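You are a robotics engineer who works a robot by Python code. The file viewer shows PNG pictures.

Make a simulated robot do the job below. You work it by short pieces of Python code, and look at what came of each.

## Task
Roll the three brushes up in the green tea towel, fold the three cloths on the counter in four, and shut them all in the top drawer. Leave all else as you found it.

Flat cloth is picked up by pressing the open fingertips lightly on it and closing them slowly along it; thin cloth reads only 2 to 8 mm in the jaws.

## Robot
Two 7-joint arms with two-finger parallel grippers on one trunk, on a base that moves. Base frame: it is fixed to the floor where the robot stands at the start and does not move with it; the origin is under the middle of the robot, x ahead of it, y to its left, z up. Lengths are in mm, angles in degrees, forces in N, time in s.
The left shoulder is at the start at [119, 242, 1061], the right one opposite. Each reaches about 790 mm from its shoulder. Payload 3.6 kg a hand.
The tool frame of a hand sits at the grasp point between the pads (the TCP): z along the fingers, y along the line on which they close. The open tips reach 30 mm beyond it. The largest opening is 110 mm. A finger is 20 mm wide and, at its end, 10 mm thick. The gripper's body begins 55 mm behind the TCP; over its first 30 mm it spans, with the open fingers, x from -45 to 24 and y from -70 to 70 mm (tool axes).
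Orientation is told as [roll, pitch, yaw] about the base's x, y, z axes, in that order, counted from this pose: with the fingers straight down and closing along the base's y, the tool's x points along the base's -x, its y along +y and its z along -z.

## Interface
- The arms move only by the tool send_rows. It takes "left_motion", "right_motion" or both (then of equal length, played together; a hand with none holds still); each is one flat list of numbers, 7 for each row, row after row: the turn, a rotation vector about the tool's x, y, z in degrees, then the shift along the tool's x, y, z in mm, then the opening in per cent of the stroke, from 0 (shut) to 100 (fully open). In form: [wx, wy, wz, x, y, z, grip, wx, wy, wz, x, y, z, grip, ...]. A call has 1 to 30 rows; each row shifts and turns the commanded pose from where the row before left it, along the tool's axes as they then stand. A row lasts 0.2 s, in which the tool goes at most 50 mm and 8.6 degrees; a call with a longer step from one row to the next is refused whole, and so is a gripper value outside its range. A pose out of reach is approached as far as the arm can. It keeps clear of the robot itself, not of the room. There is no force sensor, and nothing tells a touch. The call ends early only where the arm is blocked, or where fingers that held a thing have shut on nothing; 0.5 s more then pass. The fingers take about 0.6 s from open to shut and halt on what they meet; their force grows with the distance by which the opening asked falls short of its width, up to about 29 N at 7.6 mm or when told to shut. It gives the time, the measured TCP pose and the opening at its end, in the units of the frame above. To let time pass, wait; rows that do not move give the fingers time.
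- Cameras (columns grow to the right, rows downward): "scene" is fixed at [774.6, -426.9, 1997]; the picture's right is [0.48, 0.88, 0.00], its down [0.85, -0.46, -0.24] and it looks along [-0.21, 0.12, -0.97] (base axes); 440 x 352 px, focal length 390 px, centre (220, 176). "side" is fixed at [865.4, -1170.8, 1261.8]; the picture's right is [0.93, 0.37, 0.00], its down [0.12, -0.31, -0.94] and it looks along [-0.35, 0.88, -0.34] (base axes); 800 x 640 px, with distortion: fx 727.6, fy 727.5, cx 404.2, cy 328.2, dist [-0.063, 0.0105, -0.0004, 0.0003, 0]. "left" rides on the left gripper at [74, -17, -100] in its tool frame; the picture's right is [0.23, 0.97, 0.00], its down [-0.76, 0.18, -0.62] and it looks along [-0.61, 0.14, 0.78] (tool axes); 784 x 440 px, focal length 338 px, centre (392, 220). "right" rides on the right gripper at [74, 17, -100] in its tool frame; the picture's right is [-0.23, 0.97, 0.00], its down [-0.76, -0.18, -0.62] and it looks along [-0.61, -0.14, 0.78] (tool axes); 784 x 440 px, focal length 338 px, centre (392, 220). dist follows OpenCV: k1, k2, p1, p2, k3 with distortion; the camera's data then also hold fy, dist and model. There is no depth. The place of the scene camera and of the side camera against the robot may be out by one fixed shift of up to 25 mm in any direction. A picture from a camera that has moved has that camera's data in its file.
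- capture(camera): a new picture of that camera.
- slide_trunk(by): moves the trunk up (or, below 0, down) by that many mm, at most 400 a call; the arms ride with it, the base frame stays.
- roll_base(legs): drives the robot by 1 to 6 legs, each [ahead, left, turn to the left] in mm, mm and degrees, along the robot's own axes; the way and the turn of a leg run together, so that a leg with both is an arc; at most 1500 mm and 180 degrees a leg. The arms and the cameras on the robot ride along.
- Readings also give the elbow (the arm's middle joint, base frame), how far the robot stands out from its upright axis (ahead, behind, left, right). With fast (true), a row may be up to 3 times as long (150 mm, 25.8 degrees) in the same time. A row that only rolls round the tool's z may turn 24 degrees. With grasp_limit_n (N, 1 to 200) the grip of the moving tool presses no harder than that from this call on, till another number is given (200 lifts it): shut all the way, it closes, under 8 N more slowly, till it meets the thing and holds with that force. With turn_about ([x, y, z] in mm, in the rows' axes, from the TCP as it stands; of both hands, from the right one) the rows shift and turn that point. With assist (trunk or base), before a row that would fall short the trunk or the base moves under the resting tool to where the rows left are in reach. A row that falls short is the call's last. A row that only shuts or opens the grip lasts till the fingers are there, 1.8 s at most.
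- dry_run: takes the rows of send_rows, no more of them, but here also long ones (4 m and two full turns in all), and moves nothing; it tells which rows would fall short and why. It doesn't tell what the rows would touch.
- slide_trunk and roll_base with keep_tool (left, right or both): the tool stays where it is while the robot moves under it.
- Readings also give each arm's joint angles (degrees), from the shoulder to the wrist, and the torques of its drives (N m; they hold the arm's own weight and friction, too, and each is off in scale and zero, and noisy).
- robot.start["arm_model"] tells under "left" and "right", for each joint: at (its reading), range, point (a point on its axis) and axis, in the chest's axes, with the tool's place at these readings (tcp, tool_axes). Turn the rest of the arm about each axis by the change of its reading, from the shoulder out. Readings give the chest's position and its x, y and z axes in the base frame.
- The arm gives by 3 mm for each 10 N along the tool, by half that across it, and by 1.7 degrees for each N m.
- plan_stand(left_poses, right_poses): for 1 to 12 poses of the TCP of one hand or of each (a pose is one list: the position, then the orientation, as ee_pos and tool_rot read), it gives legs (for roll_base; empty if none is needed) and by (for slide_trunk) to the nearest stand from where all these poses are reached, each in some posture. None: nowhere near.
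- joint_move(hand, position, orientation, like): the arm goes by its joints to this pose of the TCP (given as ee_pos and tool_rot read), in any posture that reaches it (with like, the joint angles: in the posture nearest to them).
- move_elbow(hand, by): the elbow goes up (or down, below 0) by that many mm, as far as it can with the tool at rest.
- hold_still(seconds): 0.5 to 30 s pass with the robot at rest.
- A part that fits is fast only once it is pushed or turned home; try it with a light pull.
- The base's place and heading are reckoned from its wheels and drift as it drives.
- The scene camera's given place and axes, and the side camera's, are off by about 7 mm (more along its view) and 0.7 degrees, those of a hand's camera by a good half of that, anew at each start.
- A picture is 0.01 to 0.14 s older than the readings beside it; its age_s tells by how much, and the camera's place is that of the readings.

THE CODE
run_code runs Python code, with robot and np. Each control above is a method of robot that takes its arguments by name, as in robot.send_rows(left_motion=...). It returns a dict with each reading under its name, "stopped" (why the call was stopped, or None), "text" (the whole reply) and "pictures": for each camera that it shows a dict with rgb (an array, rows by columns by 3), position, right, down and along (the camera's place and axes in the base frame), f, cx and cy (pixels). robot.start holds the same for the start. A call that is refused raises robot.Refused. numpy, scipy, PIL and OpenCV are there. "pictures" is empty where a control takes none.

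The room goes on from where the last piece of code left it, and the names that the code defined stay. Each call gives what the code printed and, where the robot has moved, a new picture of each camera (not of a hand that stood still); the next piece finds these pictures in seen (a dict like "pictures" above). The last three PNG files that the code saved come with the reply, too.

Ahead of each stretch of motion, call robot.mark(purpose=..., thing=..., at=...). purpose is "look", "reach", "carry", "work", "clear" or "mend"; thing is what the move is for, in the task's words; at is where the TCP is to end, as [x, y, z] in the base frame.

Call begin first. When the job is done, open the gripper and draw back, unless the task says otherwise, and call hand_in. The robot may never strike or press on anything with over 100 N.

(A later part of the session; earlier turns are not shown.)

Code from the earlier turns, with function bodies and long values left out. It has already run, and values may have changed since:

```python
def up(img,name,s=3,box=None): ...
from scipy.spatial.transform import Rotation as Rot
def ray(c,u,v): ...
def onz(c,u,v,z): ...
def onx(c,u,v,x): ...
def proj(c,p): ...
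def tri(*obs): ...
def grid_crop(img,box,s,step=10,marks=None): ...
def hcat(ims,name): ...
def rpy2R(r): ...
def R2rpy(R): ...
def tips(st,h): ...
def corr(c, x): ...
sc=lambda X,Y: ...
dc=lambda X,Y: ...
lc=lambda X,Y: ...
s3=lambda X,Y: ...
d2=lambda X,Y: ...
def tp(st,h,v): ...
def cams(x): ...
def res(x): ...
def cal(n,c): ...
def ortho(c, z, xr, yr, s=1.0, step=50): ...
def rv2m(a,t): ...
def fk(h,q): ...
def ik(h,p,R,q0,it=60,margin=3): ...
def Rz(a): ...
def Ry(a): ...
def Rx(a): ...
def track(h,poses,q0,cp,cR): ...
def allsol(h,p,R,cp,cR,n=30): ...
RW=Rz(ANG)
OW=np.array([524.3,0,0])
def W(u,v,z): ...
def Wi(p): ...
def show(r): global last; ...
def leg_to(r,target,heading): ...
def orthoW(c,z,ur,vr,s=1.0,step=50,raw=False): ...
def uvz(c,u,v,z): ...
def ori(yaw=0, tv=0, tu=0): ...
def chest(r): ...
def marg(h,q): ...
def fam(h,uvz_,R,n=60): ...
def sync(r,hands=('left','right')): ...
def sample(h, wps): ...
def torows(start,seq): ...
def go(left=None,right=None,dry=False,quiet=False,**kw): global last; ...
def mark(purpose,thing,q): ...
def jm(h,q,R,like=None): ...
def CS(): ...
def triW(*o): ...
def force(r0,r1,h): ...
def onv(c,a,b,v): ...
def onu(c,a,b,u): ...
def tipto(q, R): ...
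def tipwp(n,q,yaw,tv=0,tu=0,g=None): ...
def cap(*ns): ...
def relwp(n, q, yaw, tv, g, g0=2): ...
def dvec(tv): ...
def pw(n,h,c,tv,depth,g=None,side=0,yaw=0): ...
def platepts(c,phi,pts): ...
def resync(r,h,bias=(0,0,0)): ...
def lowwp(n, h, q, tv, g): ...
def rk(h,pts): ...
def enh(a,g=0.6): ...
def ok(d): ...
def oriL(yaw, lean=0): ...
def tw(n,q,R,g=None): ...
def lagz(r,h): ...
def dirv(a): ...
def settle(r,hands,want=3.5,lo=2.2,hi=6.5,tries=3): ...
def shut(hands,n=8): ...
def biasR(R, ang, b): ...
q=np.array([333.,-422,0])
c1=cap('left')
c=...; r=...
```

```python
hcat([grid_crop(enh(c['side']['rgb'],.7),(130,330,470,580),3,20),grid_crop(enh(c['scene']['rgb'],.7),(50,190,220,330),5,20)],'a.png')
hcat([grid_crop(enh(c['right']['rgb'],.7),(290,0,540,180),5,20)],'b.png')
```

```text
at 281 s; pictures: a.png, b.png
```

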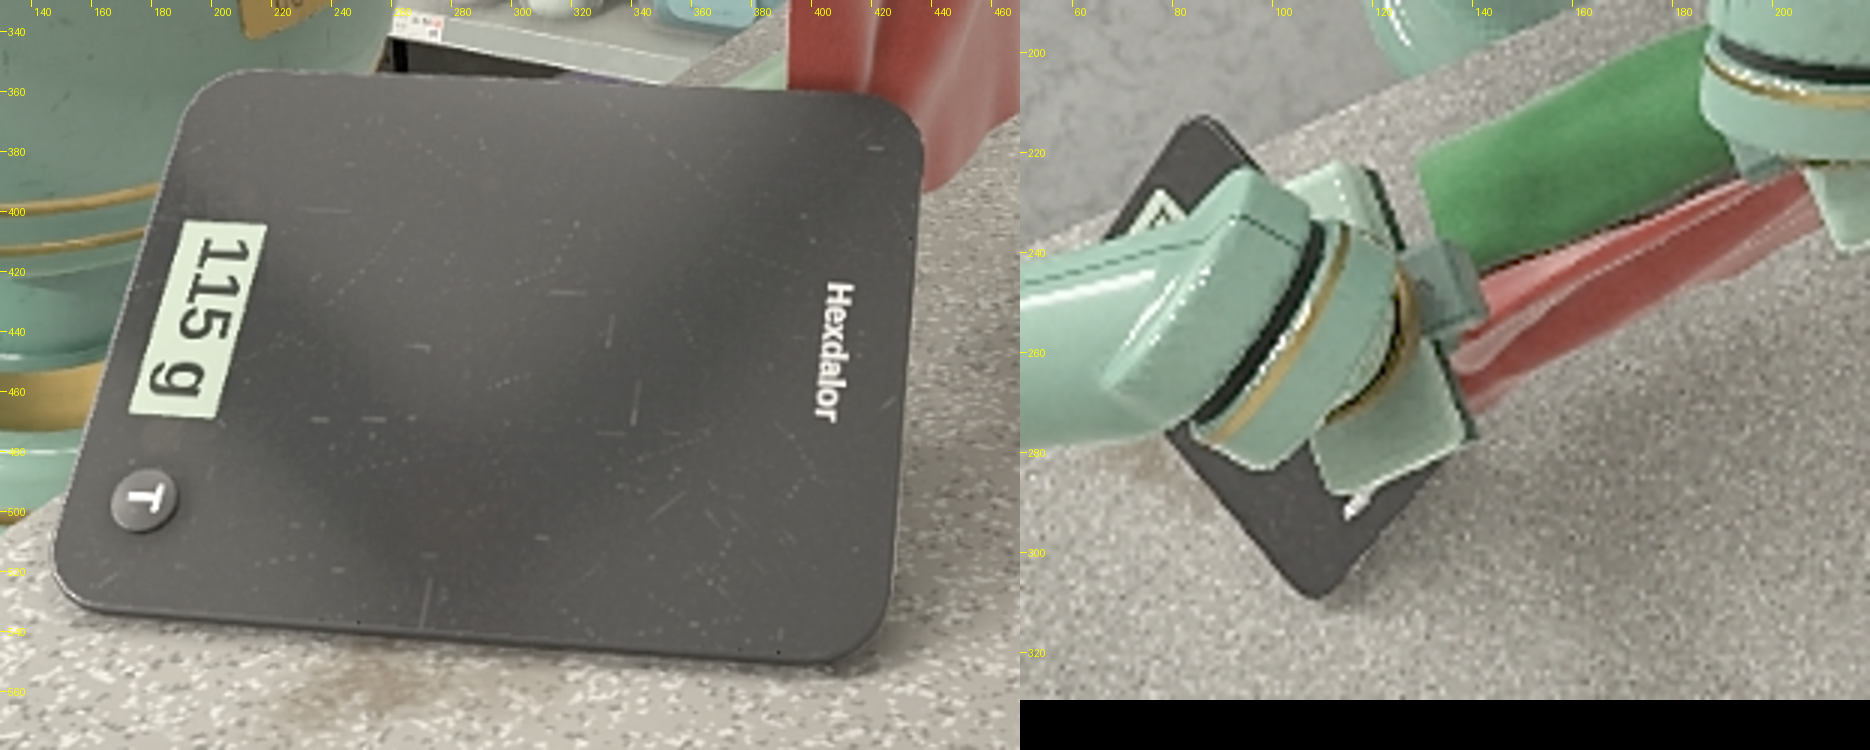

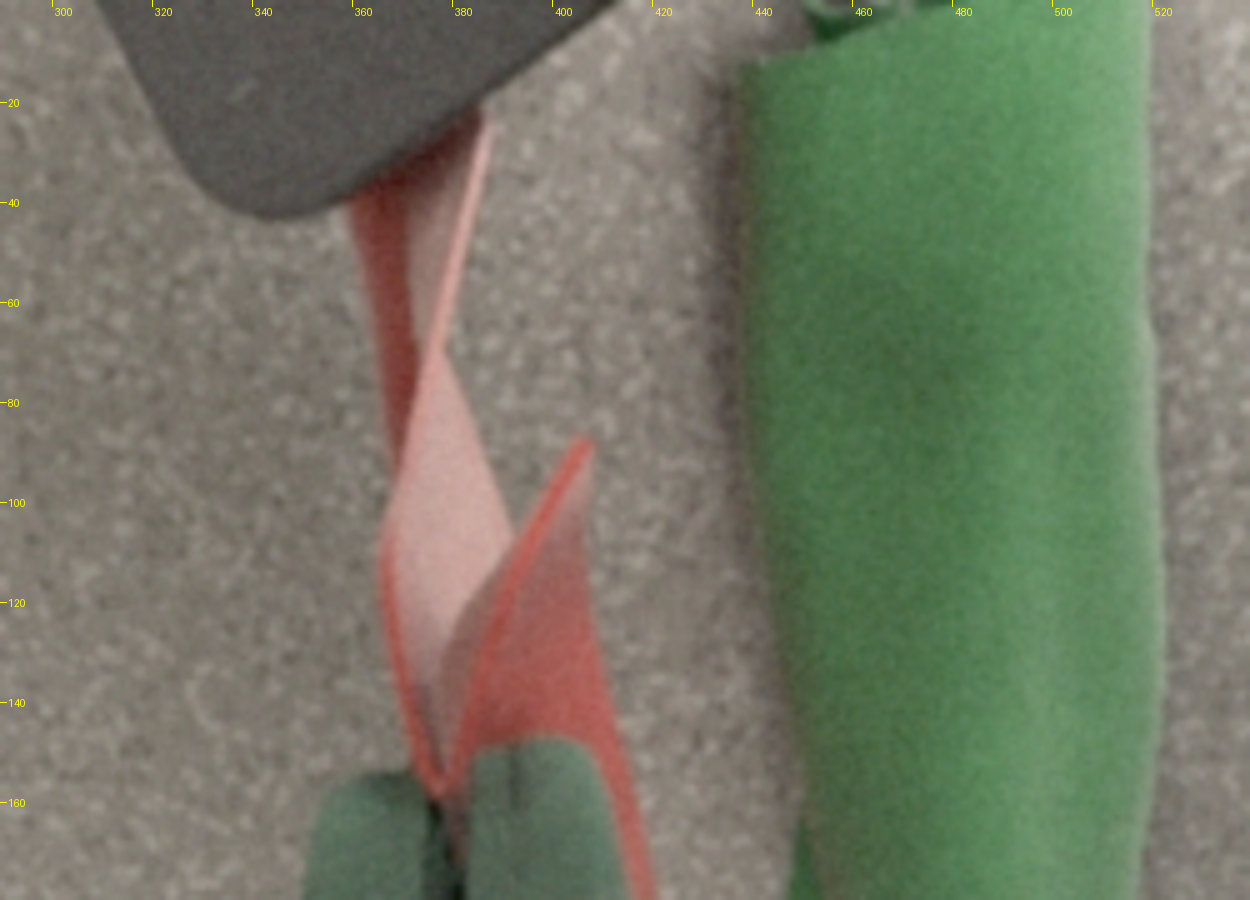

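```python
from scipy.optimize import least_squares
old=[(191.5,489),(259,445),(278,453),(226,481),(209,471),(424,523),(394,548)]
SC0=np.array([uvz(c['side'],a,b,z) for (a,b),z in zip(old,[925,922,922,922,922,922,922])]);print(SC0)
SCc=np.array([(63,-620,922),(265,-665,922),(231,-817,922),(29,-777,922.)]);cen0=SCc.mean(0)
def scpose(x,P): return (P-cen0)@Rot.from_rotvec(x[3:]).as_matrix().T+cen0+x[:3]
def projW(cam,P): return proj(cam,np.atleast_2d(P)@RW.T+OW)
def fitscale(cam,new,x0=np.zeros(6),flat=False):
    f=lambda x:np.r_[(projW(cam,scpose(x,SC0))-np.array(new)).ravel(),(np.array([x[2],100*x[3],100*x[4]])*5 if flat else [])]
    s=least_squares(f,x0);return s.x,np.abs(s.fun).max()
new=[(177,495),(191,403),(219,405),(202,468),(172,467),(409,424),(405,469)]
x,e=fitscale(c['side'],new,np.array([-30,20,30,.4,0,.4]));print(x,e,Rot.from_rotvec(x[3:]).as_euler('xyz',degrees=True))
print(scpose(x,SCc));print('centre',cen0,cen0+x[:3])
print(projW(c['scene'],scpose(x,SCc)),projW(c['right'],scpose(x,SCc)))
hcat([orthoW(c['scene'],915,(-80,330),(-880,-480),2.0),orthoW(c['scene'],965,(-80,330),(-880,-480),2.0)],'a.png')
```

```text
[[  50.4 -758.5  925. ]
 [  51.8 -669.6  922. ]
 [  76.1 -674.5  922. ]
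 [  64.4 -732.6  922. ]
 [  40.9 -726.   922. ]
 [ 237.4 -716.6  922. ]
 [ 230.7 -753.6  922. ]]
[-26.8  16.7  35.    0.6   0.    0.5] 3.2194218560317722 [33.3 -7.2 26.1]
[[   2.5 -667.9 1000.8]
 [ 201.8 -612.2 1001.7]
 [ 236.8 -736.5  914.6]
 [  39.6 -795.8  911. ]]
centre [ 147.  -719.8  922. ] [ 120.2 -703.1  957. ]
[[ 88.9 213. ]
 [137.4 277.7]
 [105.7 310.1]
 [ 60.9 249.5]] [[ 652.9 -163.3]
 [ 333.1   42.1]
 [ 244.4 -162.7]
 [ 534.  -449.5]]
at 281 s; pictures: a.png
```

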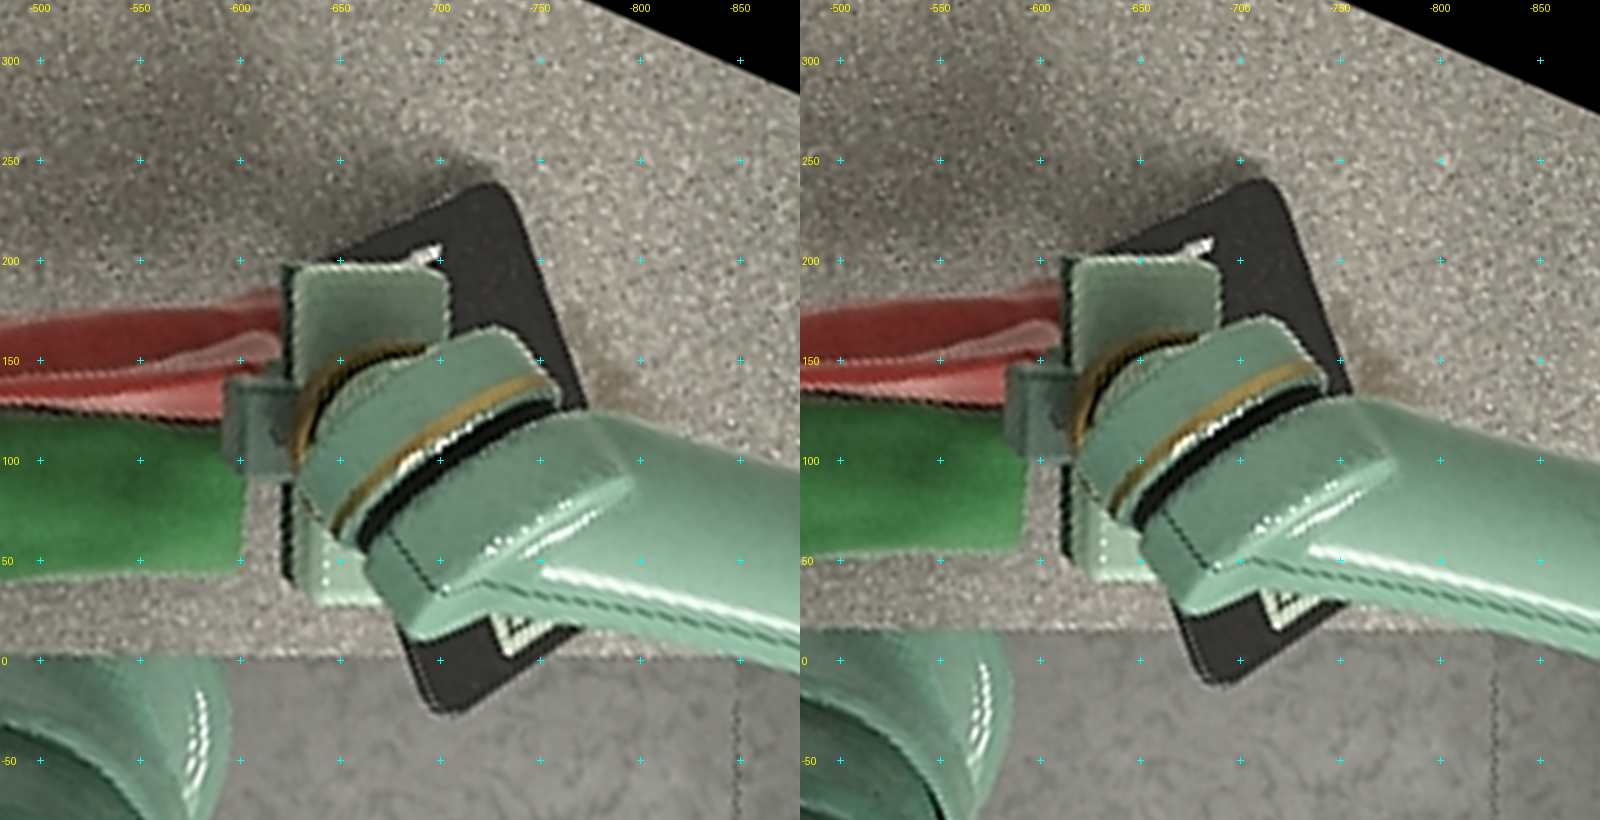

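```python
def pr(n,qr,dist=180,ang=90,yl=-90,yr=90):
    qr=np.array(qr,float);return tw(n,qr+dirv(ang)*dist-[4,0,3],oriL(yl),0),tw(n,qr,oriL(yr),0)
P=[pr(7,(212,-640,1130),182),pr(7,(246,-690,1118),175)]
L,R_=[p[0] for p in P],[p[1] for p in P]
d=go(left=L,right=R_,dry=True)
if ok(d):
    mark('mend','the kitchen scale, caught by the red cloth',R_[-1][1])
    r=go(left=L,right=R_)
    c=cap('scene','side','left','right')
    hcat([grid_crop(enh(c['side']['rgb'],.7),(130,380,530,630),2.6,20),orthoW(c['scene'],920,(-80,330),(-880,-480),1.6)],'a.png')
```

```text
left rows 14 max turn 0.0 max step 15.2
right rows 14 max turn 0.0 max step 12.9
every row is in reach
t 283.9 stopped None
left uvz [ 241.  -516.  1144.9] rot [  0.2   0.  -94.5] grip 2.4 q [ 102.8   -1.   -79.5   61.2  136.2 -127.8   18.2] tq [15.52, 1.53, 6.2, -0.21, -0.11, 0.07, -0.11]
right uvz [ 245.3 -689.8 1148.5] rot [ 0.  -0.3 85.8] grip 2.2 q [  98.3   35.   -73.5   85.4  142.5 -137.4   12.7] tq [15.89, 0.99, 6.76, 0.57, -0.21, -0.1, 0.01]
left lag [-1.  -1.  -0.1] 0.3
right lag [-0.7  0.2  0.5] 0.3
at 286 s; pictures: scene, right, left, side, a.png
```

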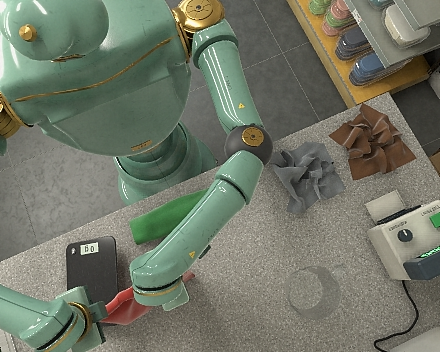

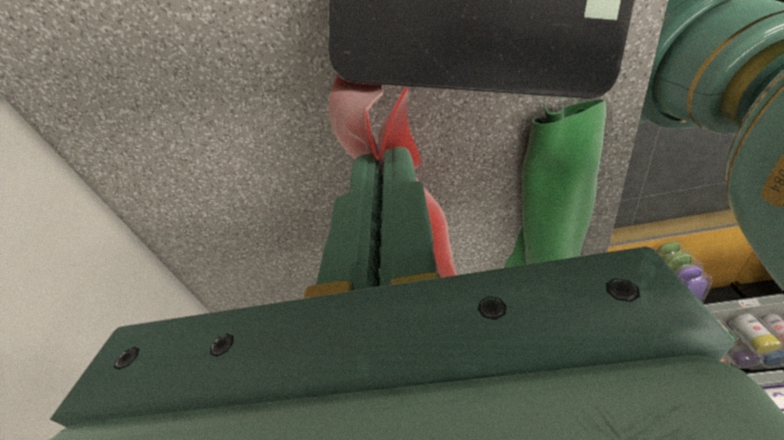

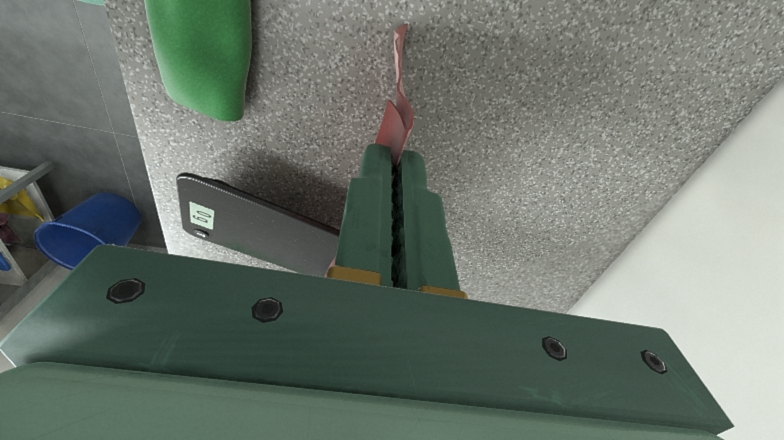

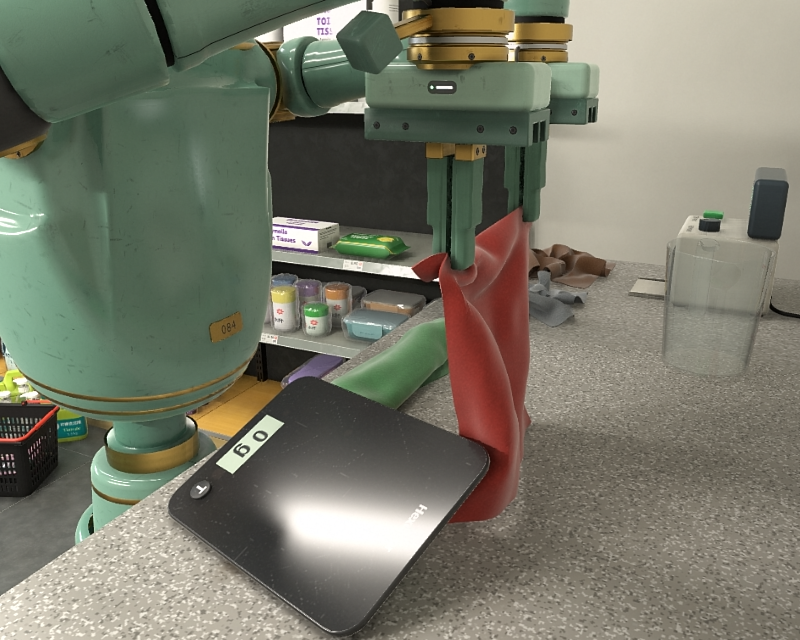

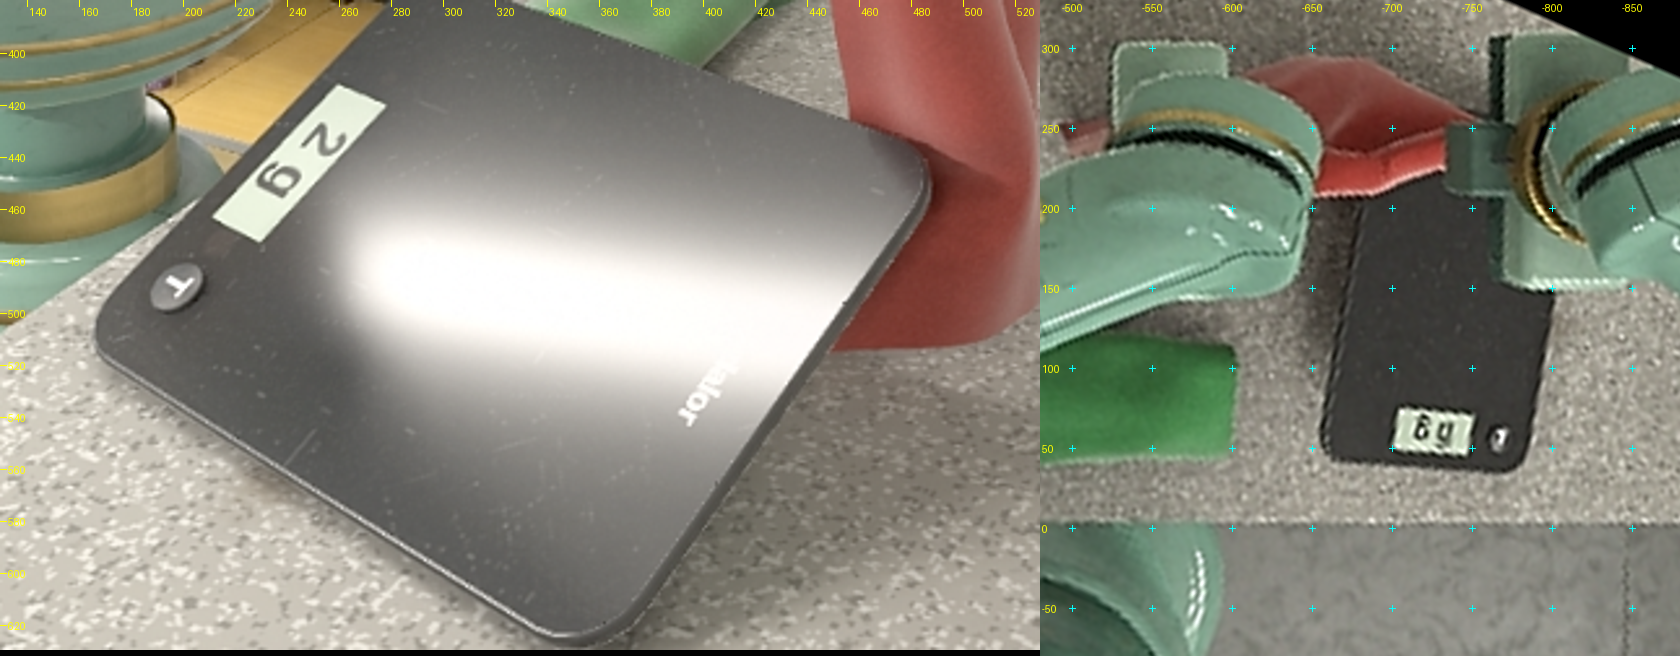

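```python
new=[(198,489),(260,412.5),(278,420),(230,472.5),(211.5,463),(424,508),(393,541)]
x,e=fitscale(c['side'],new,np.array([0,0,20,.3,0,0]));print(x,e,Rot.from_rotvec(x[3:]).as_euler('xyz',degrees=True))
print(scpose(x,SCc));print(SCc)
```

```text
[ 3.1 -2.7 16.9  0.4 -0.  -0. ] 3.624410413894907 [24.1 -2.2 -3. ]
[[  69.4 -627.1  976.2]
 [ 269.6 -678.7  965.8]
 [ 230.8 -815.6  902.5]
 [  30.5 -768.6  910.9]]
[[  63. -620.  922.]
 [ 265. -665.  922.]
 [ 231. -817.  922.]
 [  29. -777.  922.]]
at 286 s; pictures: none, as the robot has not moved
```

```python
P=[pr(9,(243,-676,1062),178),pr(3,(246,-655,1035),182)]
L,R_=[p[0] for p in P],[p[1] for p in P]
d=go(left=L,right=R_,dry=True)
if ok(d):
    mark('mend','the kitchen scale, caught by the red cloth',R_[-1][1])
    r=go(left=L,right=R_)
    c=cap('scene','side','left','right')
    hcat([grid_crop(enh(c['side']['rgb'],.7),(130,380,560,630),2.6,20),orthoW(c['scene'],920,(-80,330),(-880,-480),1.6)],'a.png')
```

```text
left rows 12 max turn 0.0 max step 14.9
right rows 12 max turn 0.0 max step 13.8
every row is in reach
t 288.7 stopped None
left uvz [ 241.  -473.3 1061.6] rot [  0.2   0.  -94.6] grip 2.4 q [  90.9    8.   -78.6   73.   123.9 -122.1   15.7] tq [16.32, -0.89, 6.78, 0.05, 0.05, -0.06, -0.03]
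right uvz [ 245.3 -654.5 1066. ] rot [-0.1 -0.2 85.9] grip 2.2 q [  85.3   30.9  -69.9   87.3  127.2 -130.5   10.8] tq [15.25, 1.0, 6.78, 1.98, -0.04, 0.08, -0.06]
left lag [-1.  -0.3 -0.4] 0.4
right lag [-0.7  0.5  1. ] 0.3
at 289 s; pictures: scene, right, left, side, a.png
```

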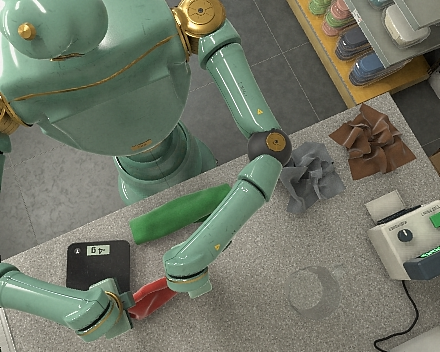

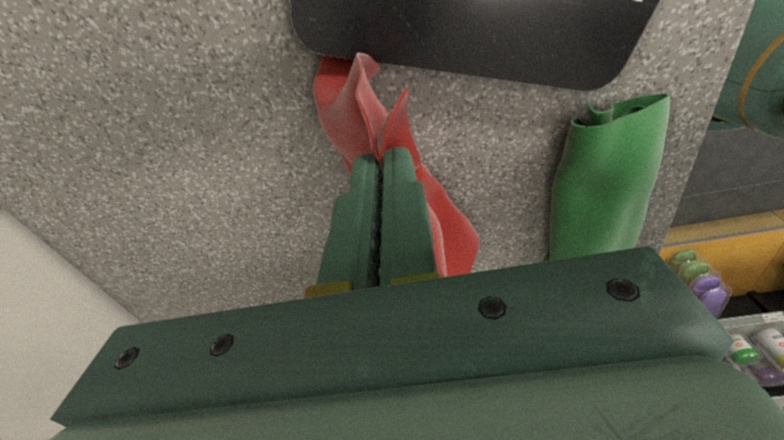

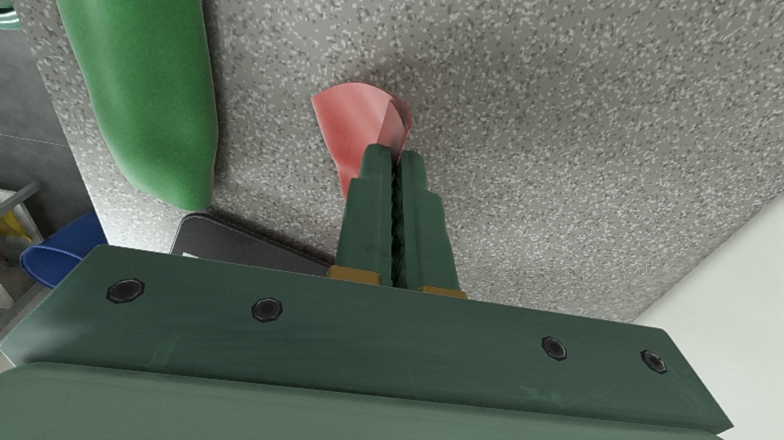

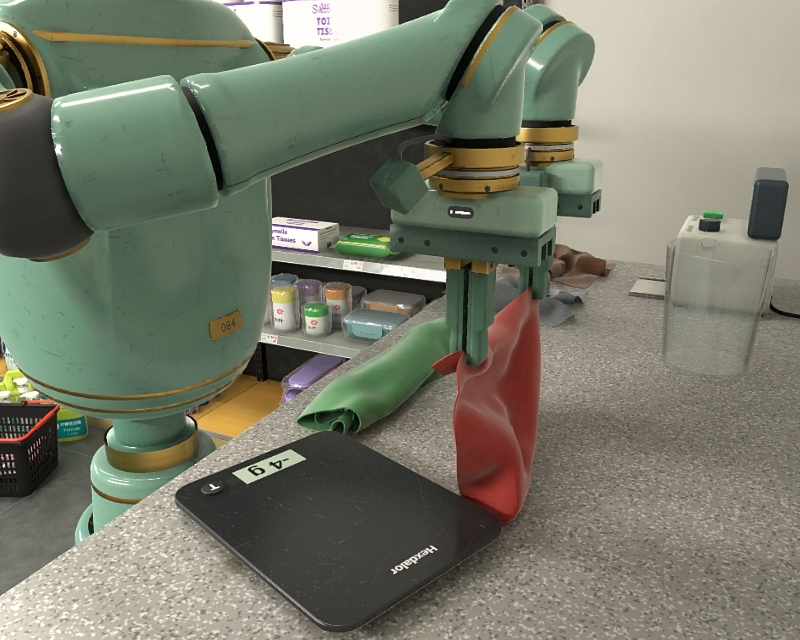

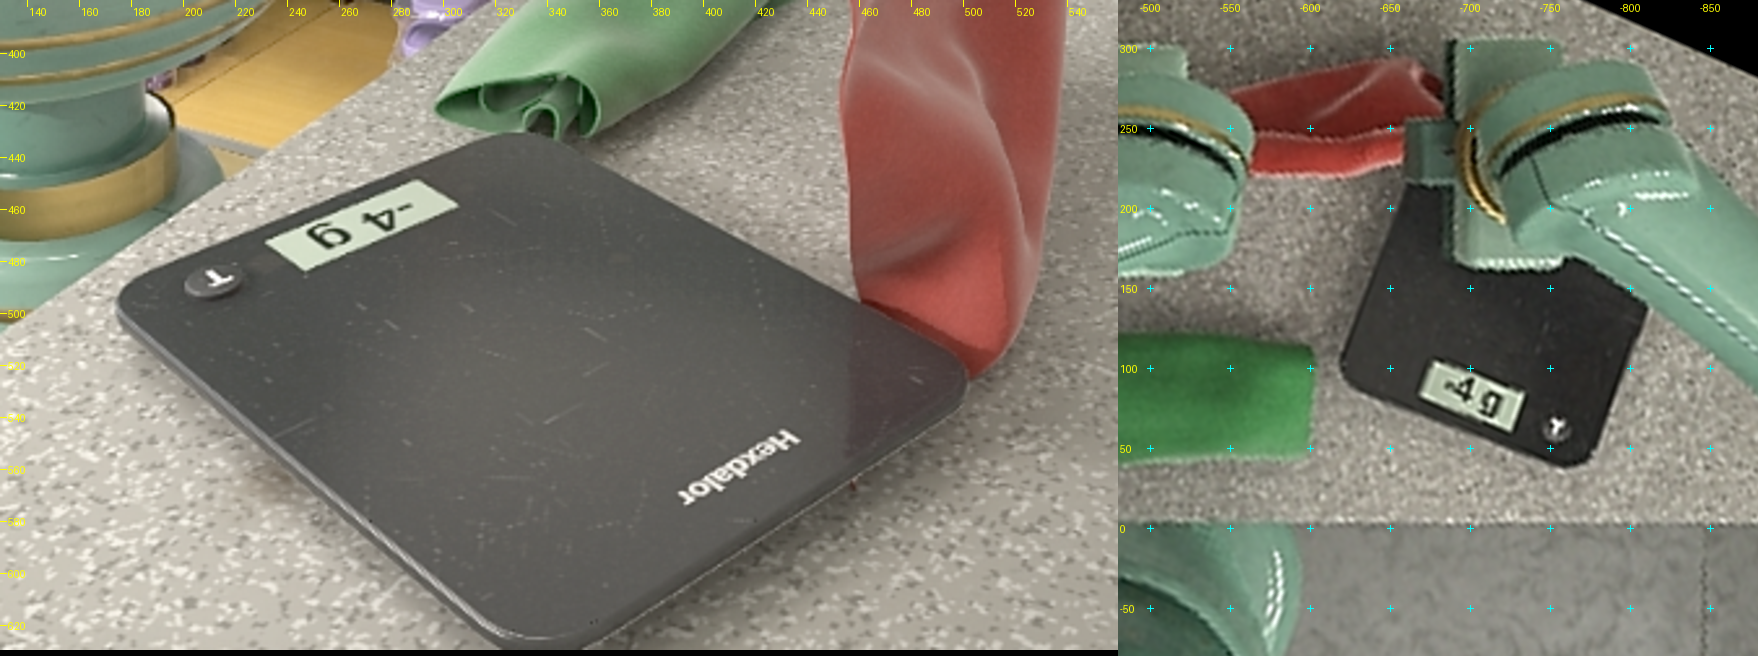

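```python
new=[(211.5,486.5),(290,448.5),(306,458),(247,483.5),(231.5,472),(436,546),(391,572)]
x,e=fitscale(c['side'],new,flat=True);print(x,e,Rot.from_rotvec(x[3:]).as_euler('xyz',degrees=True))
print(scpose(x,SCc));print(uvz(c['side'],458,566,906))
hcat([grid_crop(enh(c['side']['rgb'],.6),(430,480,540,590),7,10),grid_crop(enh(c['right']['rgb'],.6),(280,20,430,130),7,20)],'a.png')
```

```text
[18.6 -9.2  0.  -0.  -0.  -0.2] 3.602324633322155 [ -0.  -0. -10.]
[[ 100.1 -616.1  922. ]
 [ 291.3 -695.4  922.1]
 [ 231.5 -839.2  922.1]
 [  39.5 -764.9  922. ]]
[ 271.9 -733.7  906. ]
at 289 s; pictures: a.png
```

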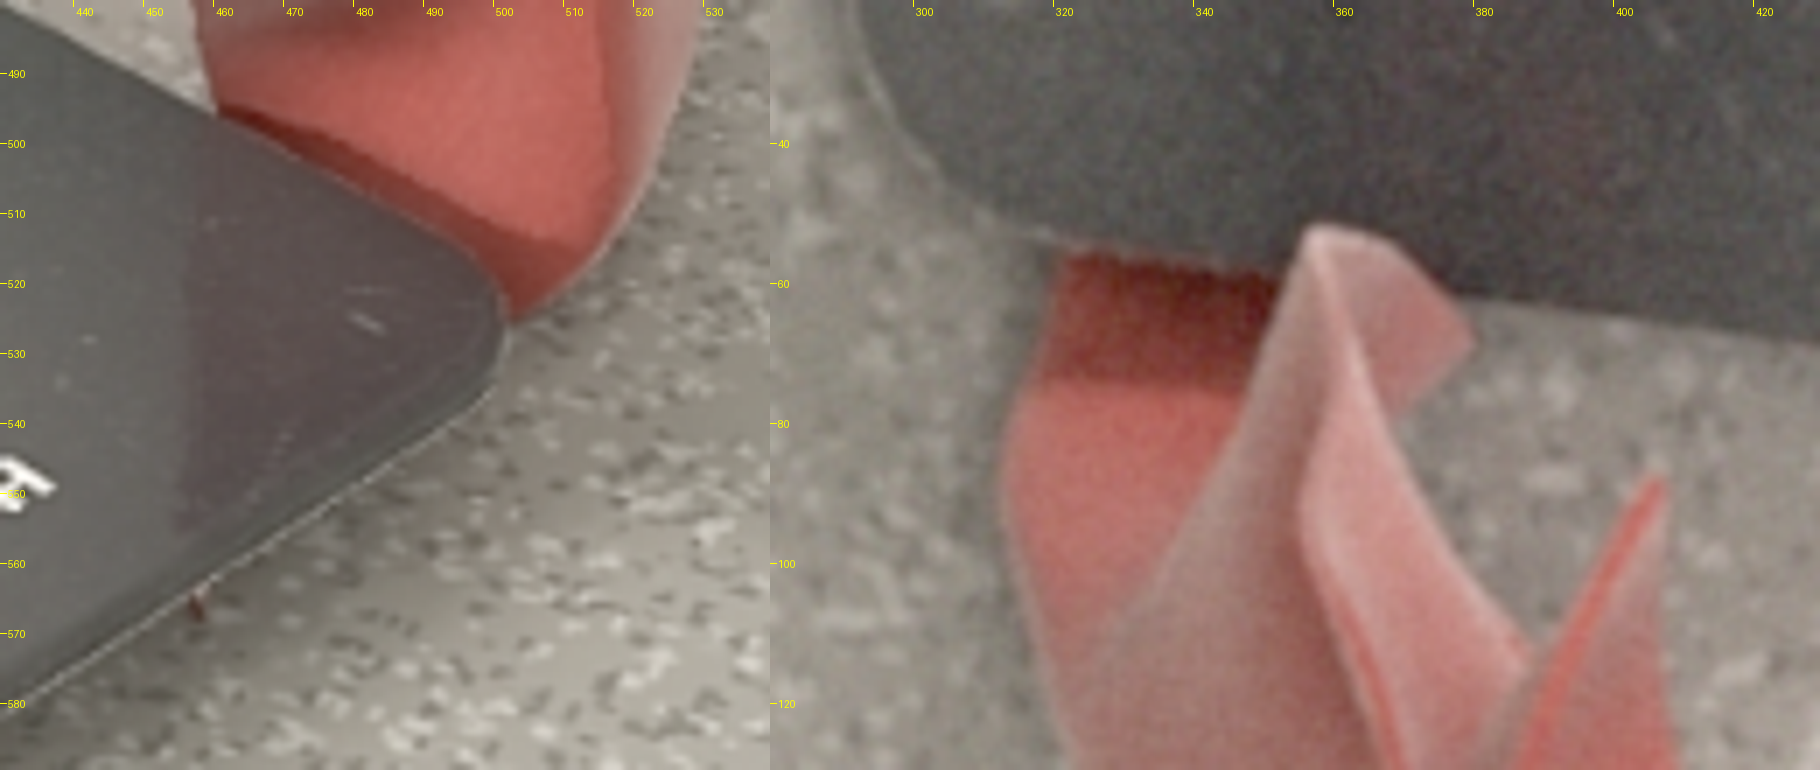

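```python
P=[pr(5,(268,-612,975),186),pr(6,(276,-582,965),188)]
L,R_=[p[0] for p in P],[p[1] for p in P]
d=go(left=L,right=R_,dry=True)
if ok(d):
    mark('mend','the red cloth, caught under the scale',R_[-1][1])
    r=go(left=L,right=R_)
    c=cap('scene','side','left','right')
    hcat([grid_crop(enh(c['side']['rgb'],.7),(130,380,600,630),2.3,20),orthoW(c['scene'],920,(-20,390),(-880,-380),1.4)],'a.png')
```

```text
left rows 11 max turn 0.0 max step 20.0
right rows 11 max turn 0.0 max step 19.5
every row is in reach
t 291.4 stopped None
left uvz [ 271.2 -394.5  991.8] rot [  0.1  -0.2 -94.6] grip 2.4 q [  81.7   16.9  -75.9   72.5  112.7 -116.2    1.6] tq [16.26, 1.16, 6.27, 0.91, -0.32, -0.35, -0.1]
right uvz [ 275.  -581.9  996.1] rot [-0.1 -0.2 86. ] grip 2.2 q [  78.5   16.   -69.3   71.7  111.  -122.3    2.9] tq [17.0, 0.09, 5.72, 3.1, -0.02, 0.01, 0.03]
left lag [-0.8 -0.5 -0.2] 0.4
right lag [-1.   0.1  1.1] 0.4
at 292 s; pictures: scene, right, left, side, a.png
```

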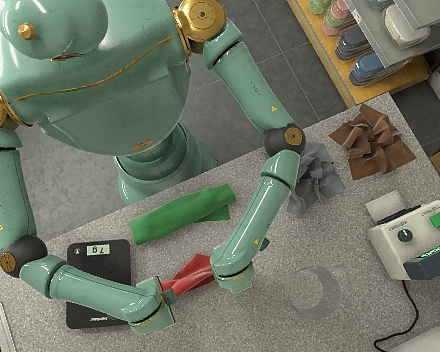

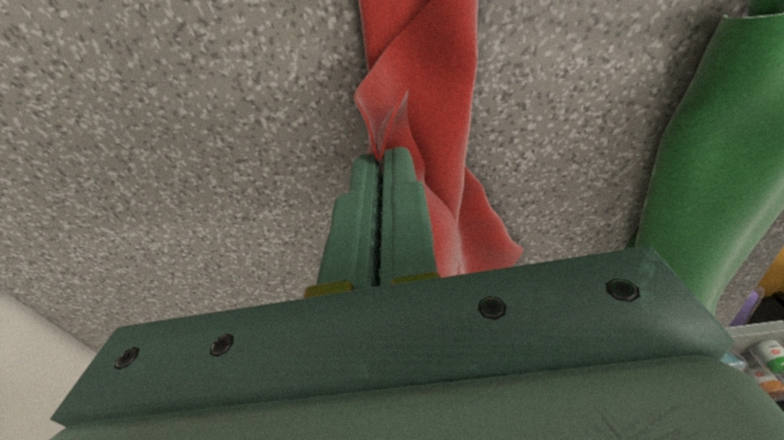

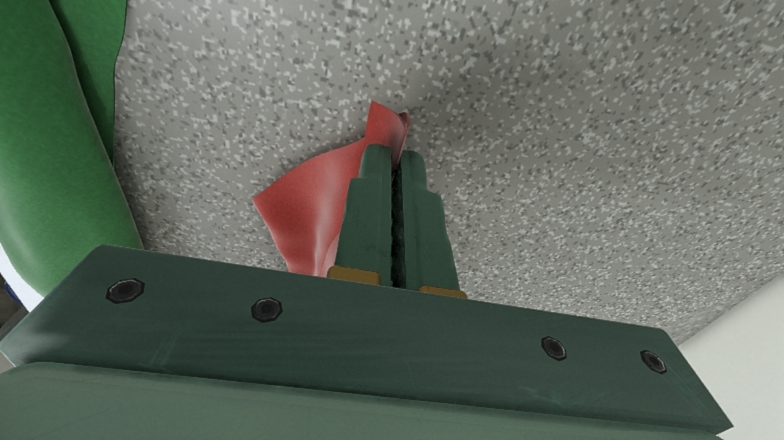

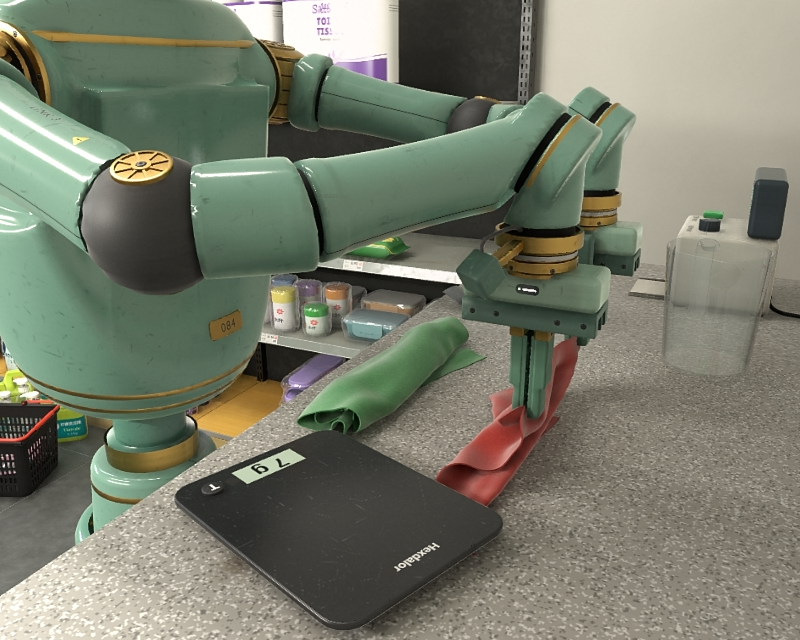

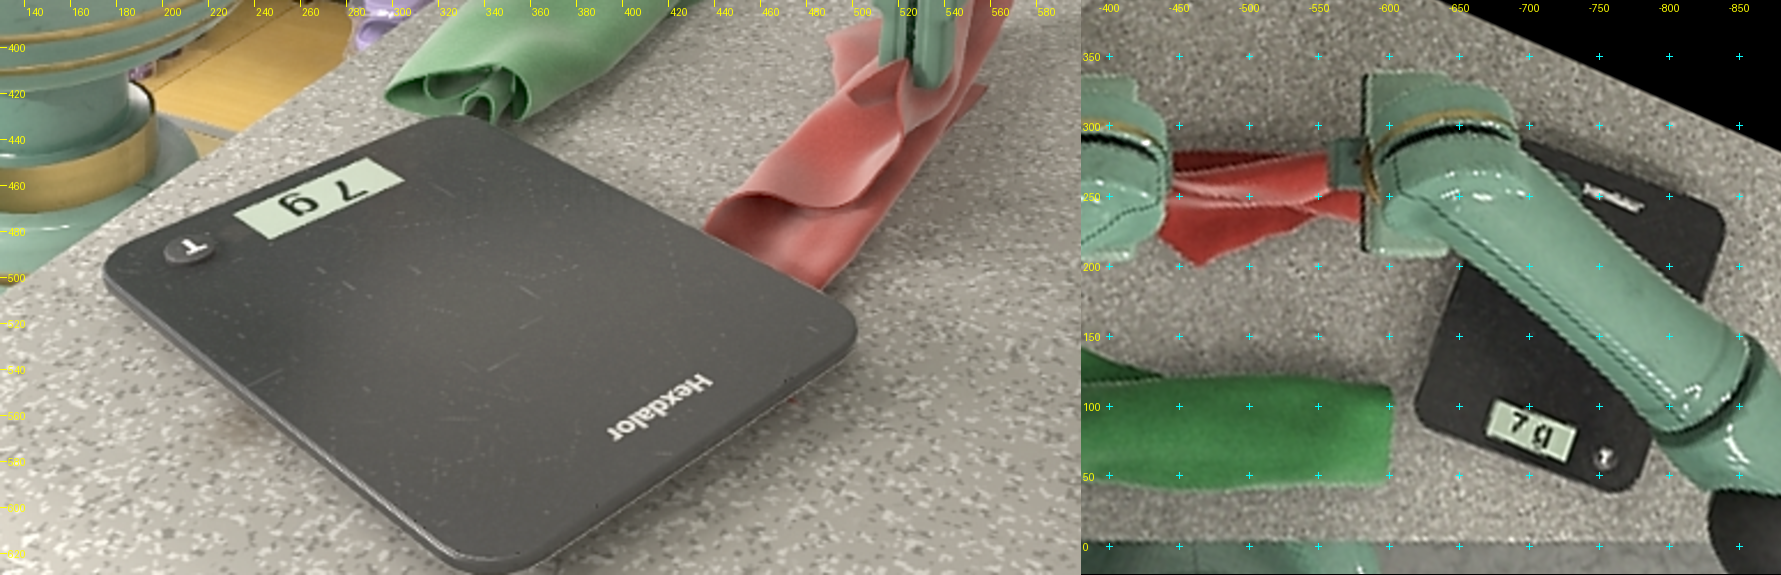

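```python
P=[pr(6,(279,-556,960),188)]
L,R_=[p[0] for p in P],[p[1] for p in P]
d=go(left=L,right=R_,dry=True)
if ok(d):
    mark('mend','the red cloth, caught under the scale',R_[-1][1])
    r=go(left=L,right=R_)
    c=cap('scene','side','left','right')
    hcat([grid_crop(enh(c['side']['rgb'],.7),(130,380,600,630),2.3,20),grid_crop(enh(c['side']['rgb'],.6),(430,470,540,580),5,10)],'a.png')
```

```text
left rows 6 max turn 0.0 max step 5.8
right rows 6 max turn 0.0 max step 5.8
every row is in reach
t 293.3 stopped None
left uvz [ 273.9 -368.2  987. ] rot [  0.1  -0.2 -94.5] grip 2.4 q [  80.8   20.3  -75.3   73.7  112.2 -115.9   -0.8] tq [16.56, 1.44, 6.14, 1.01, -0.2, -0.44, -0.06]
right uvz [ 277.7 -555.6  991.3] rot [-0.2 -0.2 86. ] grip 2.2 q [  78.7   11.5  -69.8   67.5  109.1 -121.     2.6] tq [16.26, 0.1, 5.88, 3.47, 0.03, 0.07, -0.04]
left lag [-1.1 -0.2  0. ] 0.3
right lag [-1.3  0.4  1.3] 0.4
at 294 s; pictures: scene, right, left, side, a.png
```

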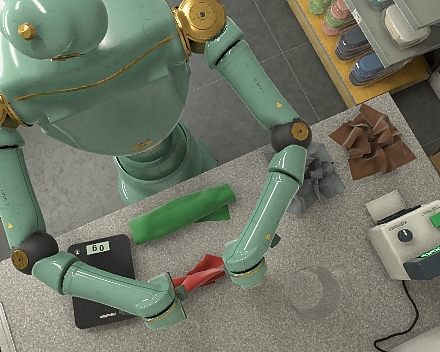

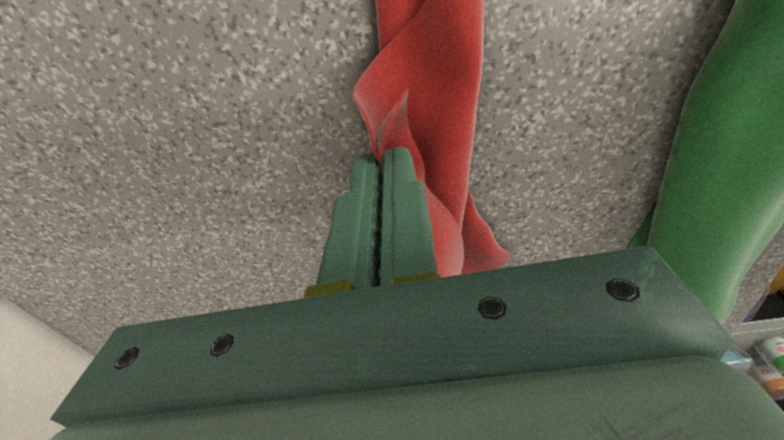

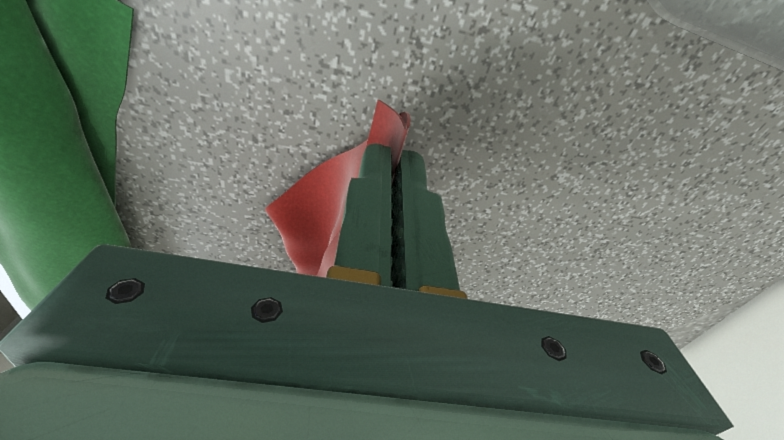

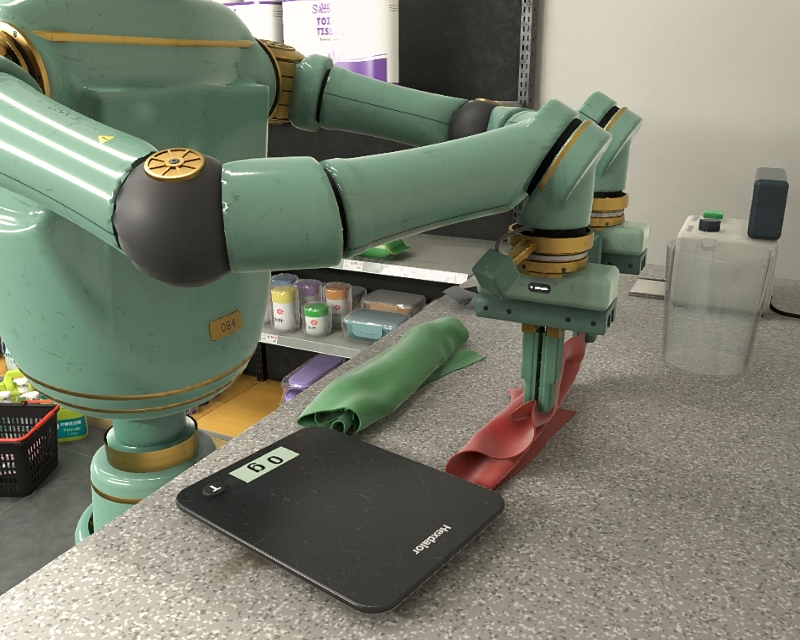

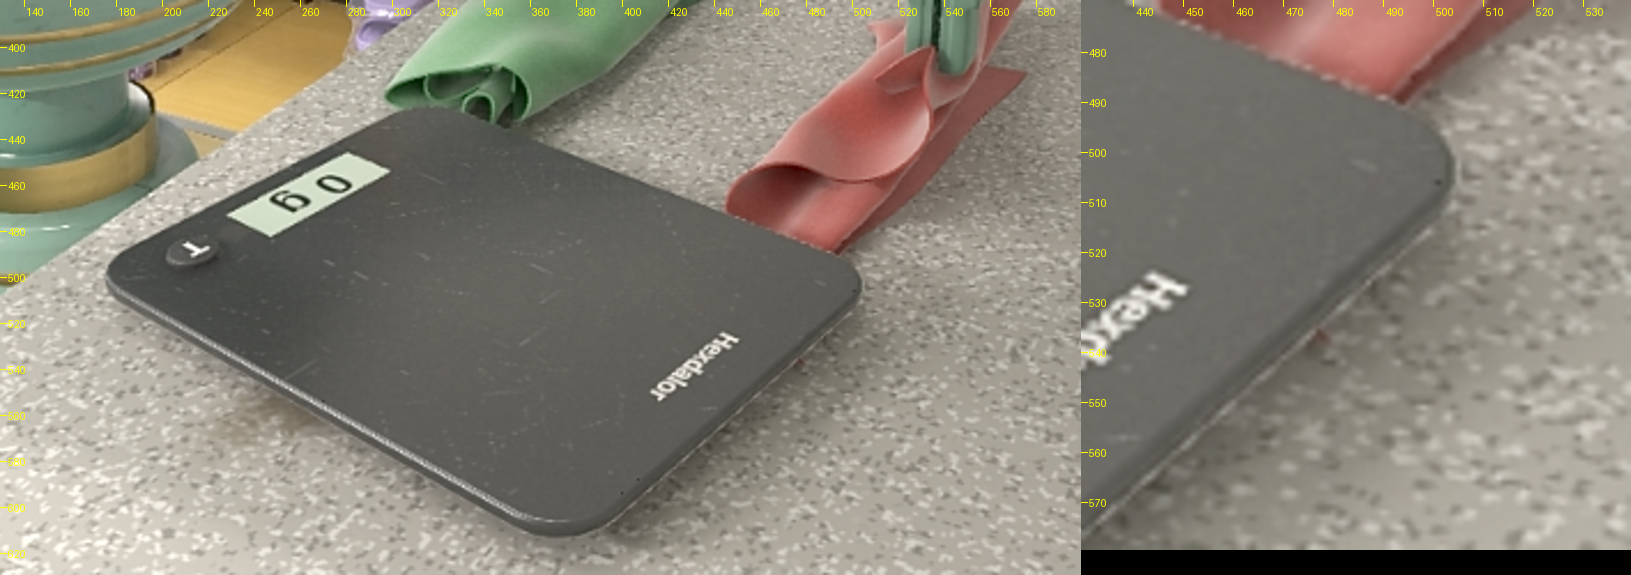

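```python
new=[(212,488.5),(281.5,445.5),(299,454),(247,482.5),(228,473),(447,525),(414,552)]
x,e=fitscale(c['side'],new,flat=True);print(x,e,Rot.from_rotvec(x[3:]).as_euler('xyz',degrees=True))
print(scpose(x,SCc));print(uvz(c['side'],477.5,537,907))
L=[tipwp(5,(320,-405,965),-90,-10,0,0),tipwp(6,(358,-420,965),-90,-20,0,0),tipwp(5,(368,-412,965),-90,-21,0,0)]
R_=[tipwp(5,(370,-575,955),90,-20,0,0),tipwp(6,(442,-578,947),90,-38,0,0),tipwp(5,(468,-566,945),90,-42,0,0)]
d=go(left=L,right=R_,dry=True)
if ok(d):
    mark('mend','the red cloth, caught under the scale',R_[-1][1])
    r=go(left=L,right=R_)
    c=cap('scene','side','left','right')
    hcat([grid_crop(enh(c['side']['rgb'],.7),(130,380,720,630),2,20),grid_crop(enh(c['side']['rgb'],.6),(450,470,560,580),5,10)],'a.png')
```

```text
[16.5  4.7  0.   0.  -0.  -0. ] 1.814724116300681 [ 0.  -0.1 -1.5]
[[  82.1 -613.2  921.9]
 [ 282.8 -663.4  922.1]
 [ 245.  -814.4  922.1]
 [  44.1 -769.3  921.9]]
[ 272.8 -696.3  907. ]
left rows 16 max turn 2.0 max step 13.4
right rows 16 max turn 4.0 max step 20.2
every row is in reach
t 297.3 stopped None
left uvz [ 356.7 -412.6  992.7] rot [ 21.2   0.1 -94.3] grip 2.4 q [ 80.5  10.9 -74.1  63.   83.5 -96.3 -10.9] tq [16.59, 0.1, 6.14, 1.49, -0.28, -0.26, -0.14]
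right uvz [ 446.7 -564.5  968.7] rot [-41.9   0.1  85.8] grip 2.2 q [ 76.6   3.  -71.6  42.5  52.3 -64.4 -25.3] tq [18.4, 0.15, 4.33, 2.55, -0.67, 0.15, -0.06]
left lag [-0.6 -0.6 -0.3] 0.2
right lag [-1.2  1.5  1.4] 0.2
at 297 s; pictures: scene, right, left, side, a.png
```

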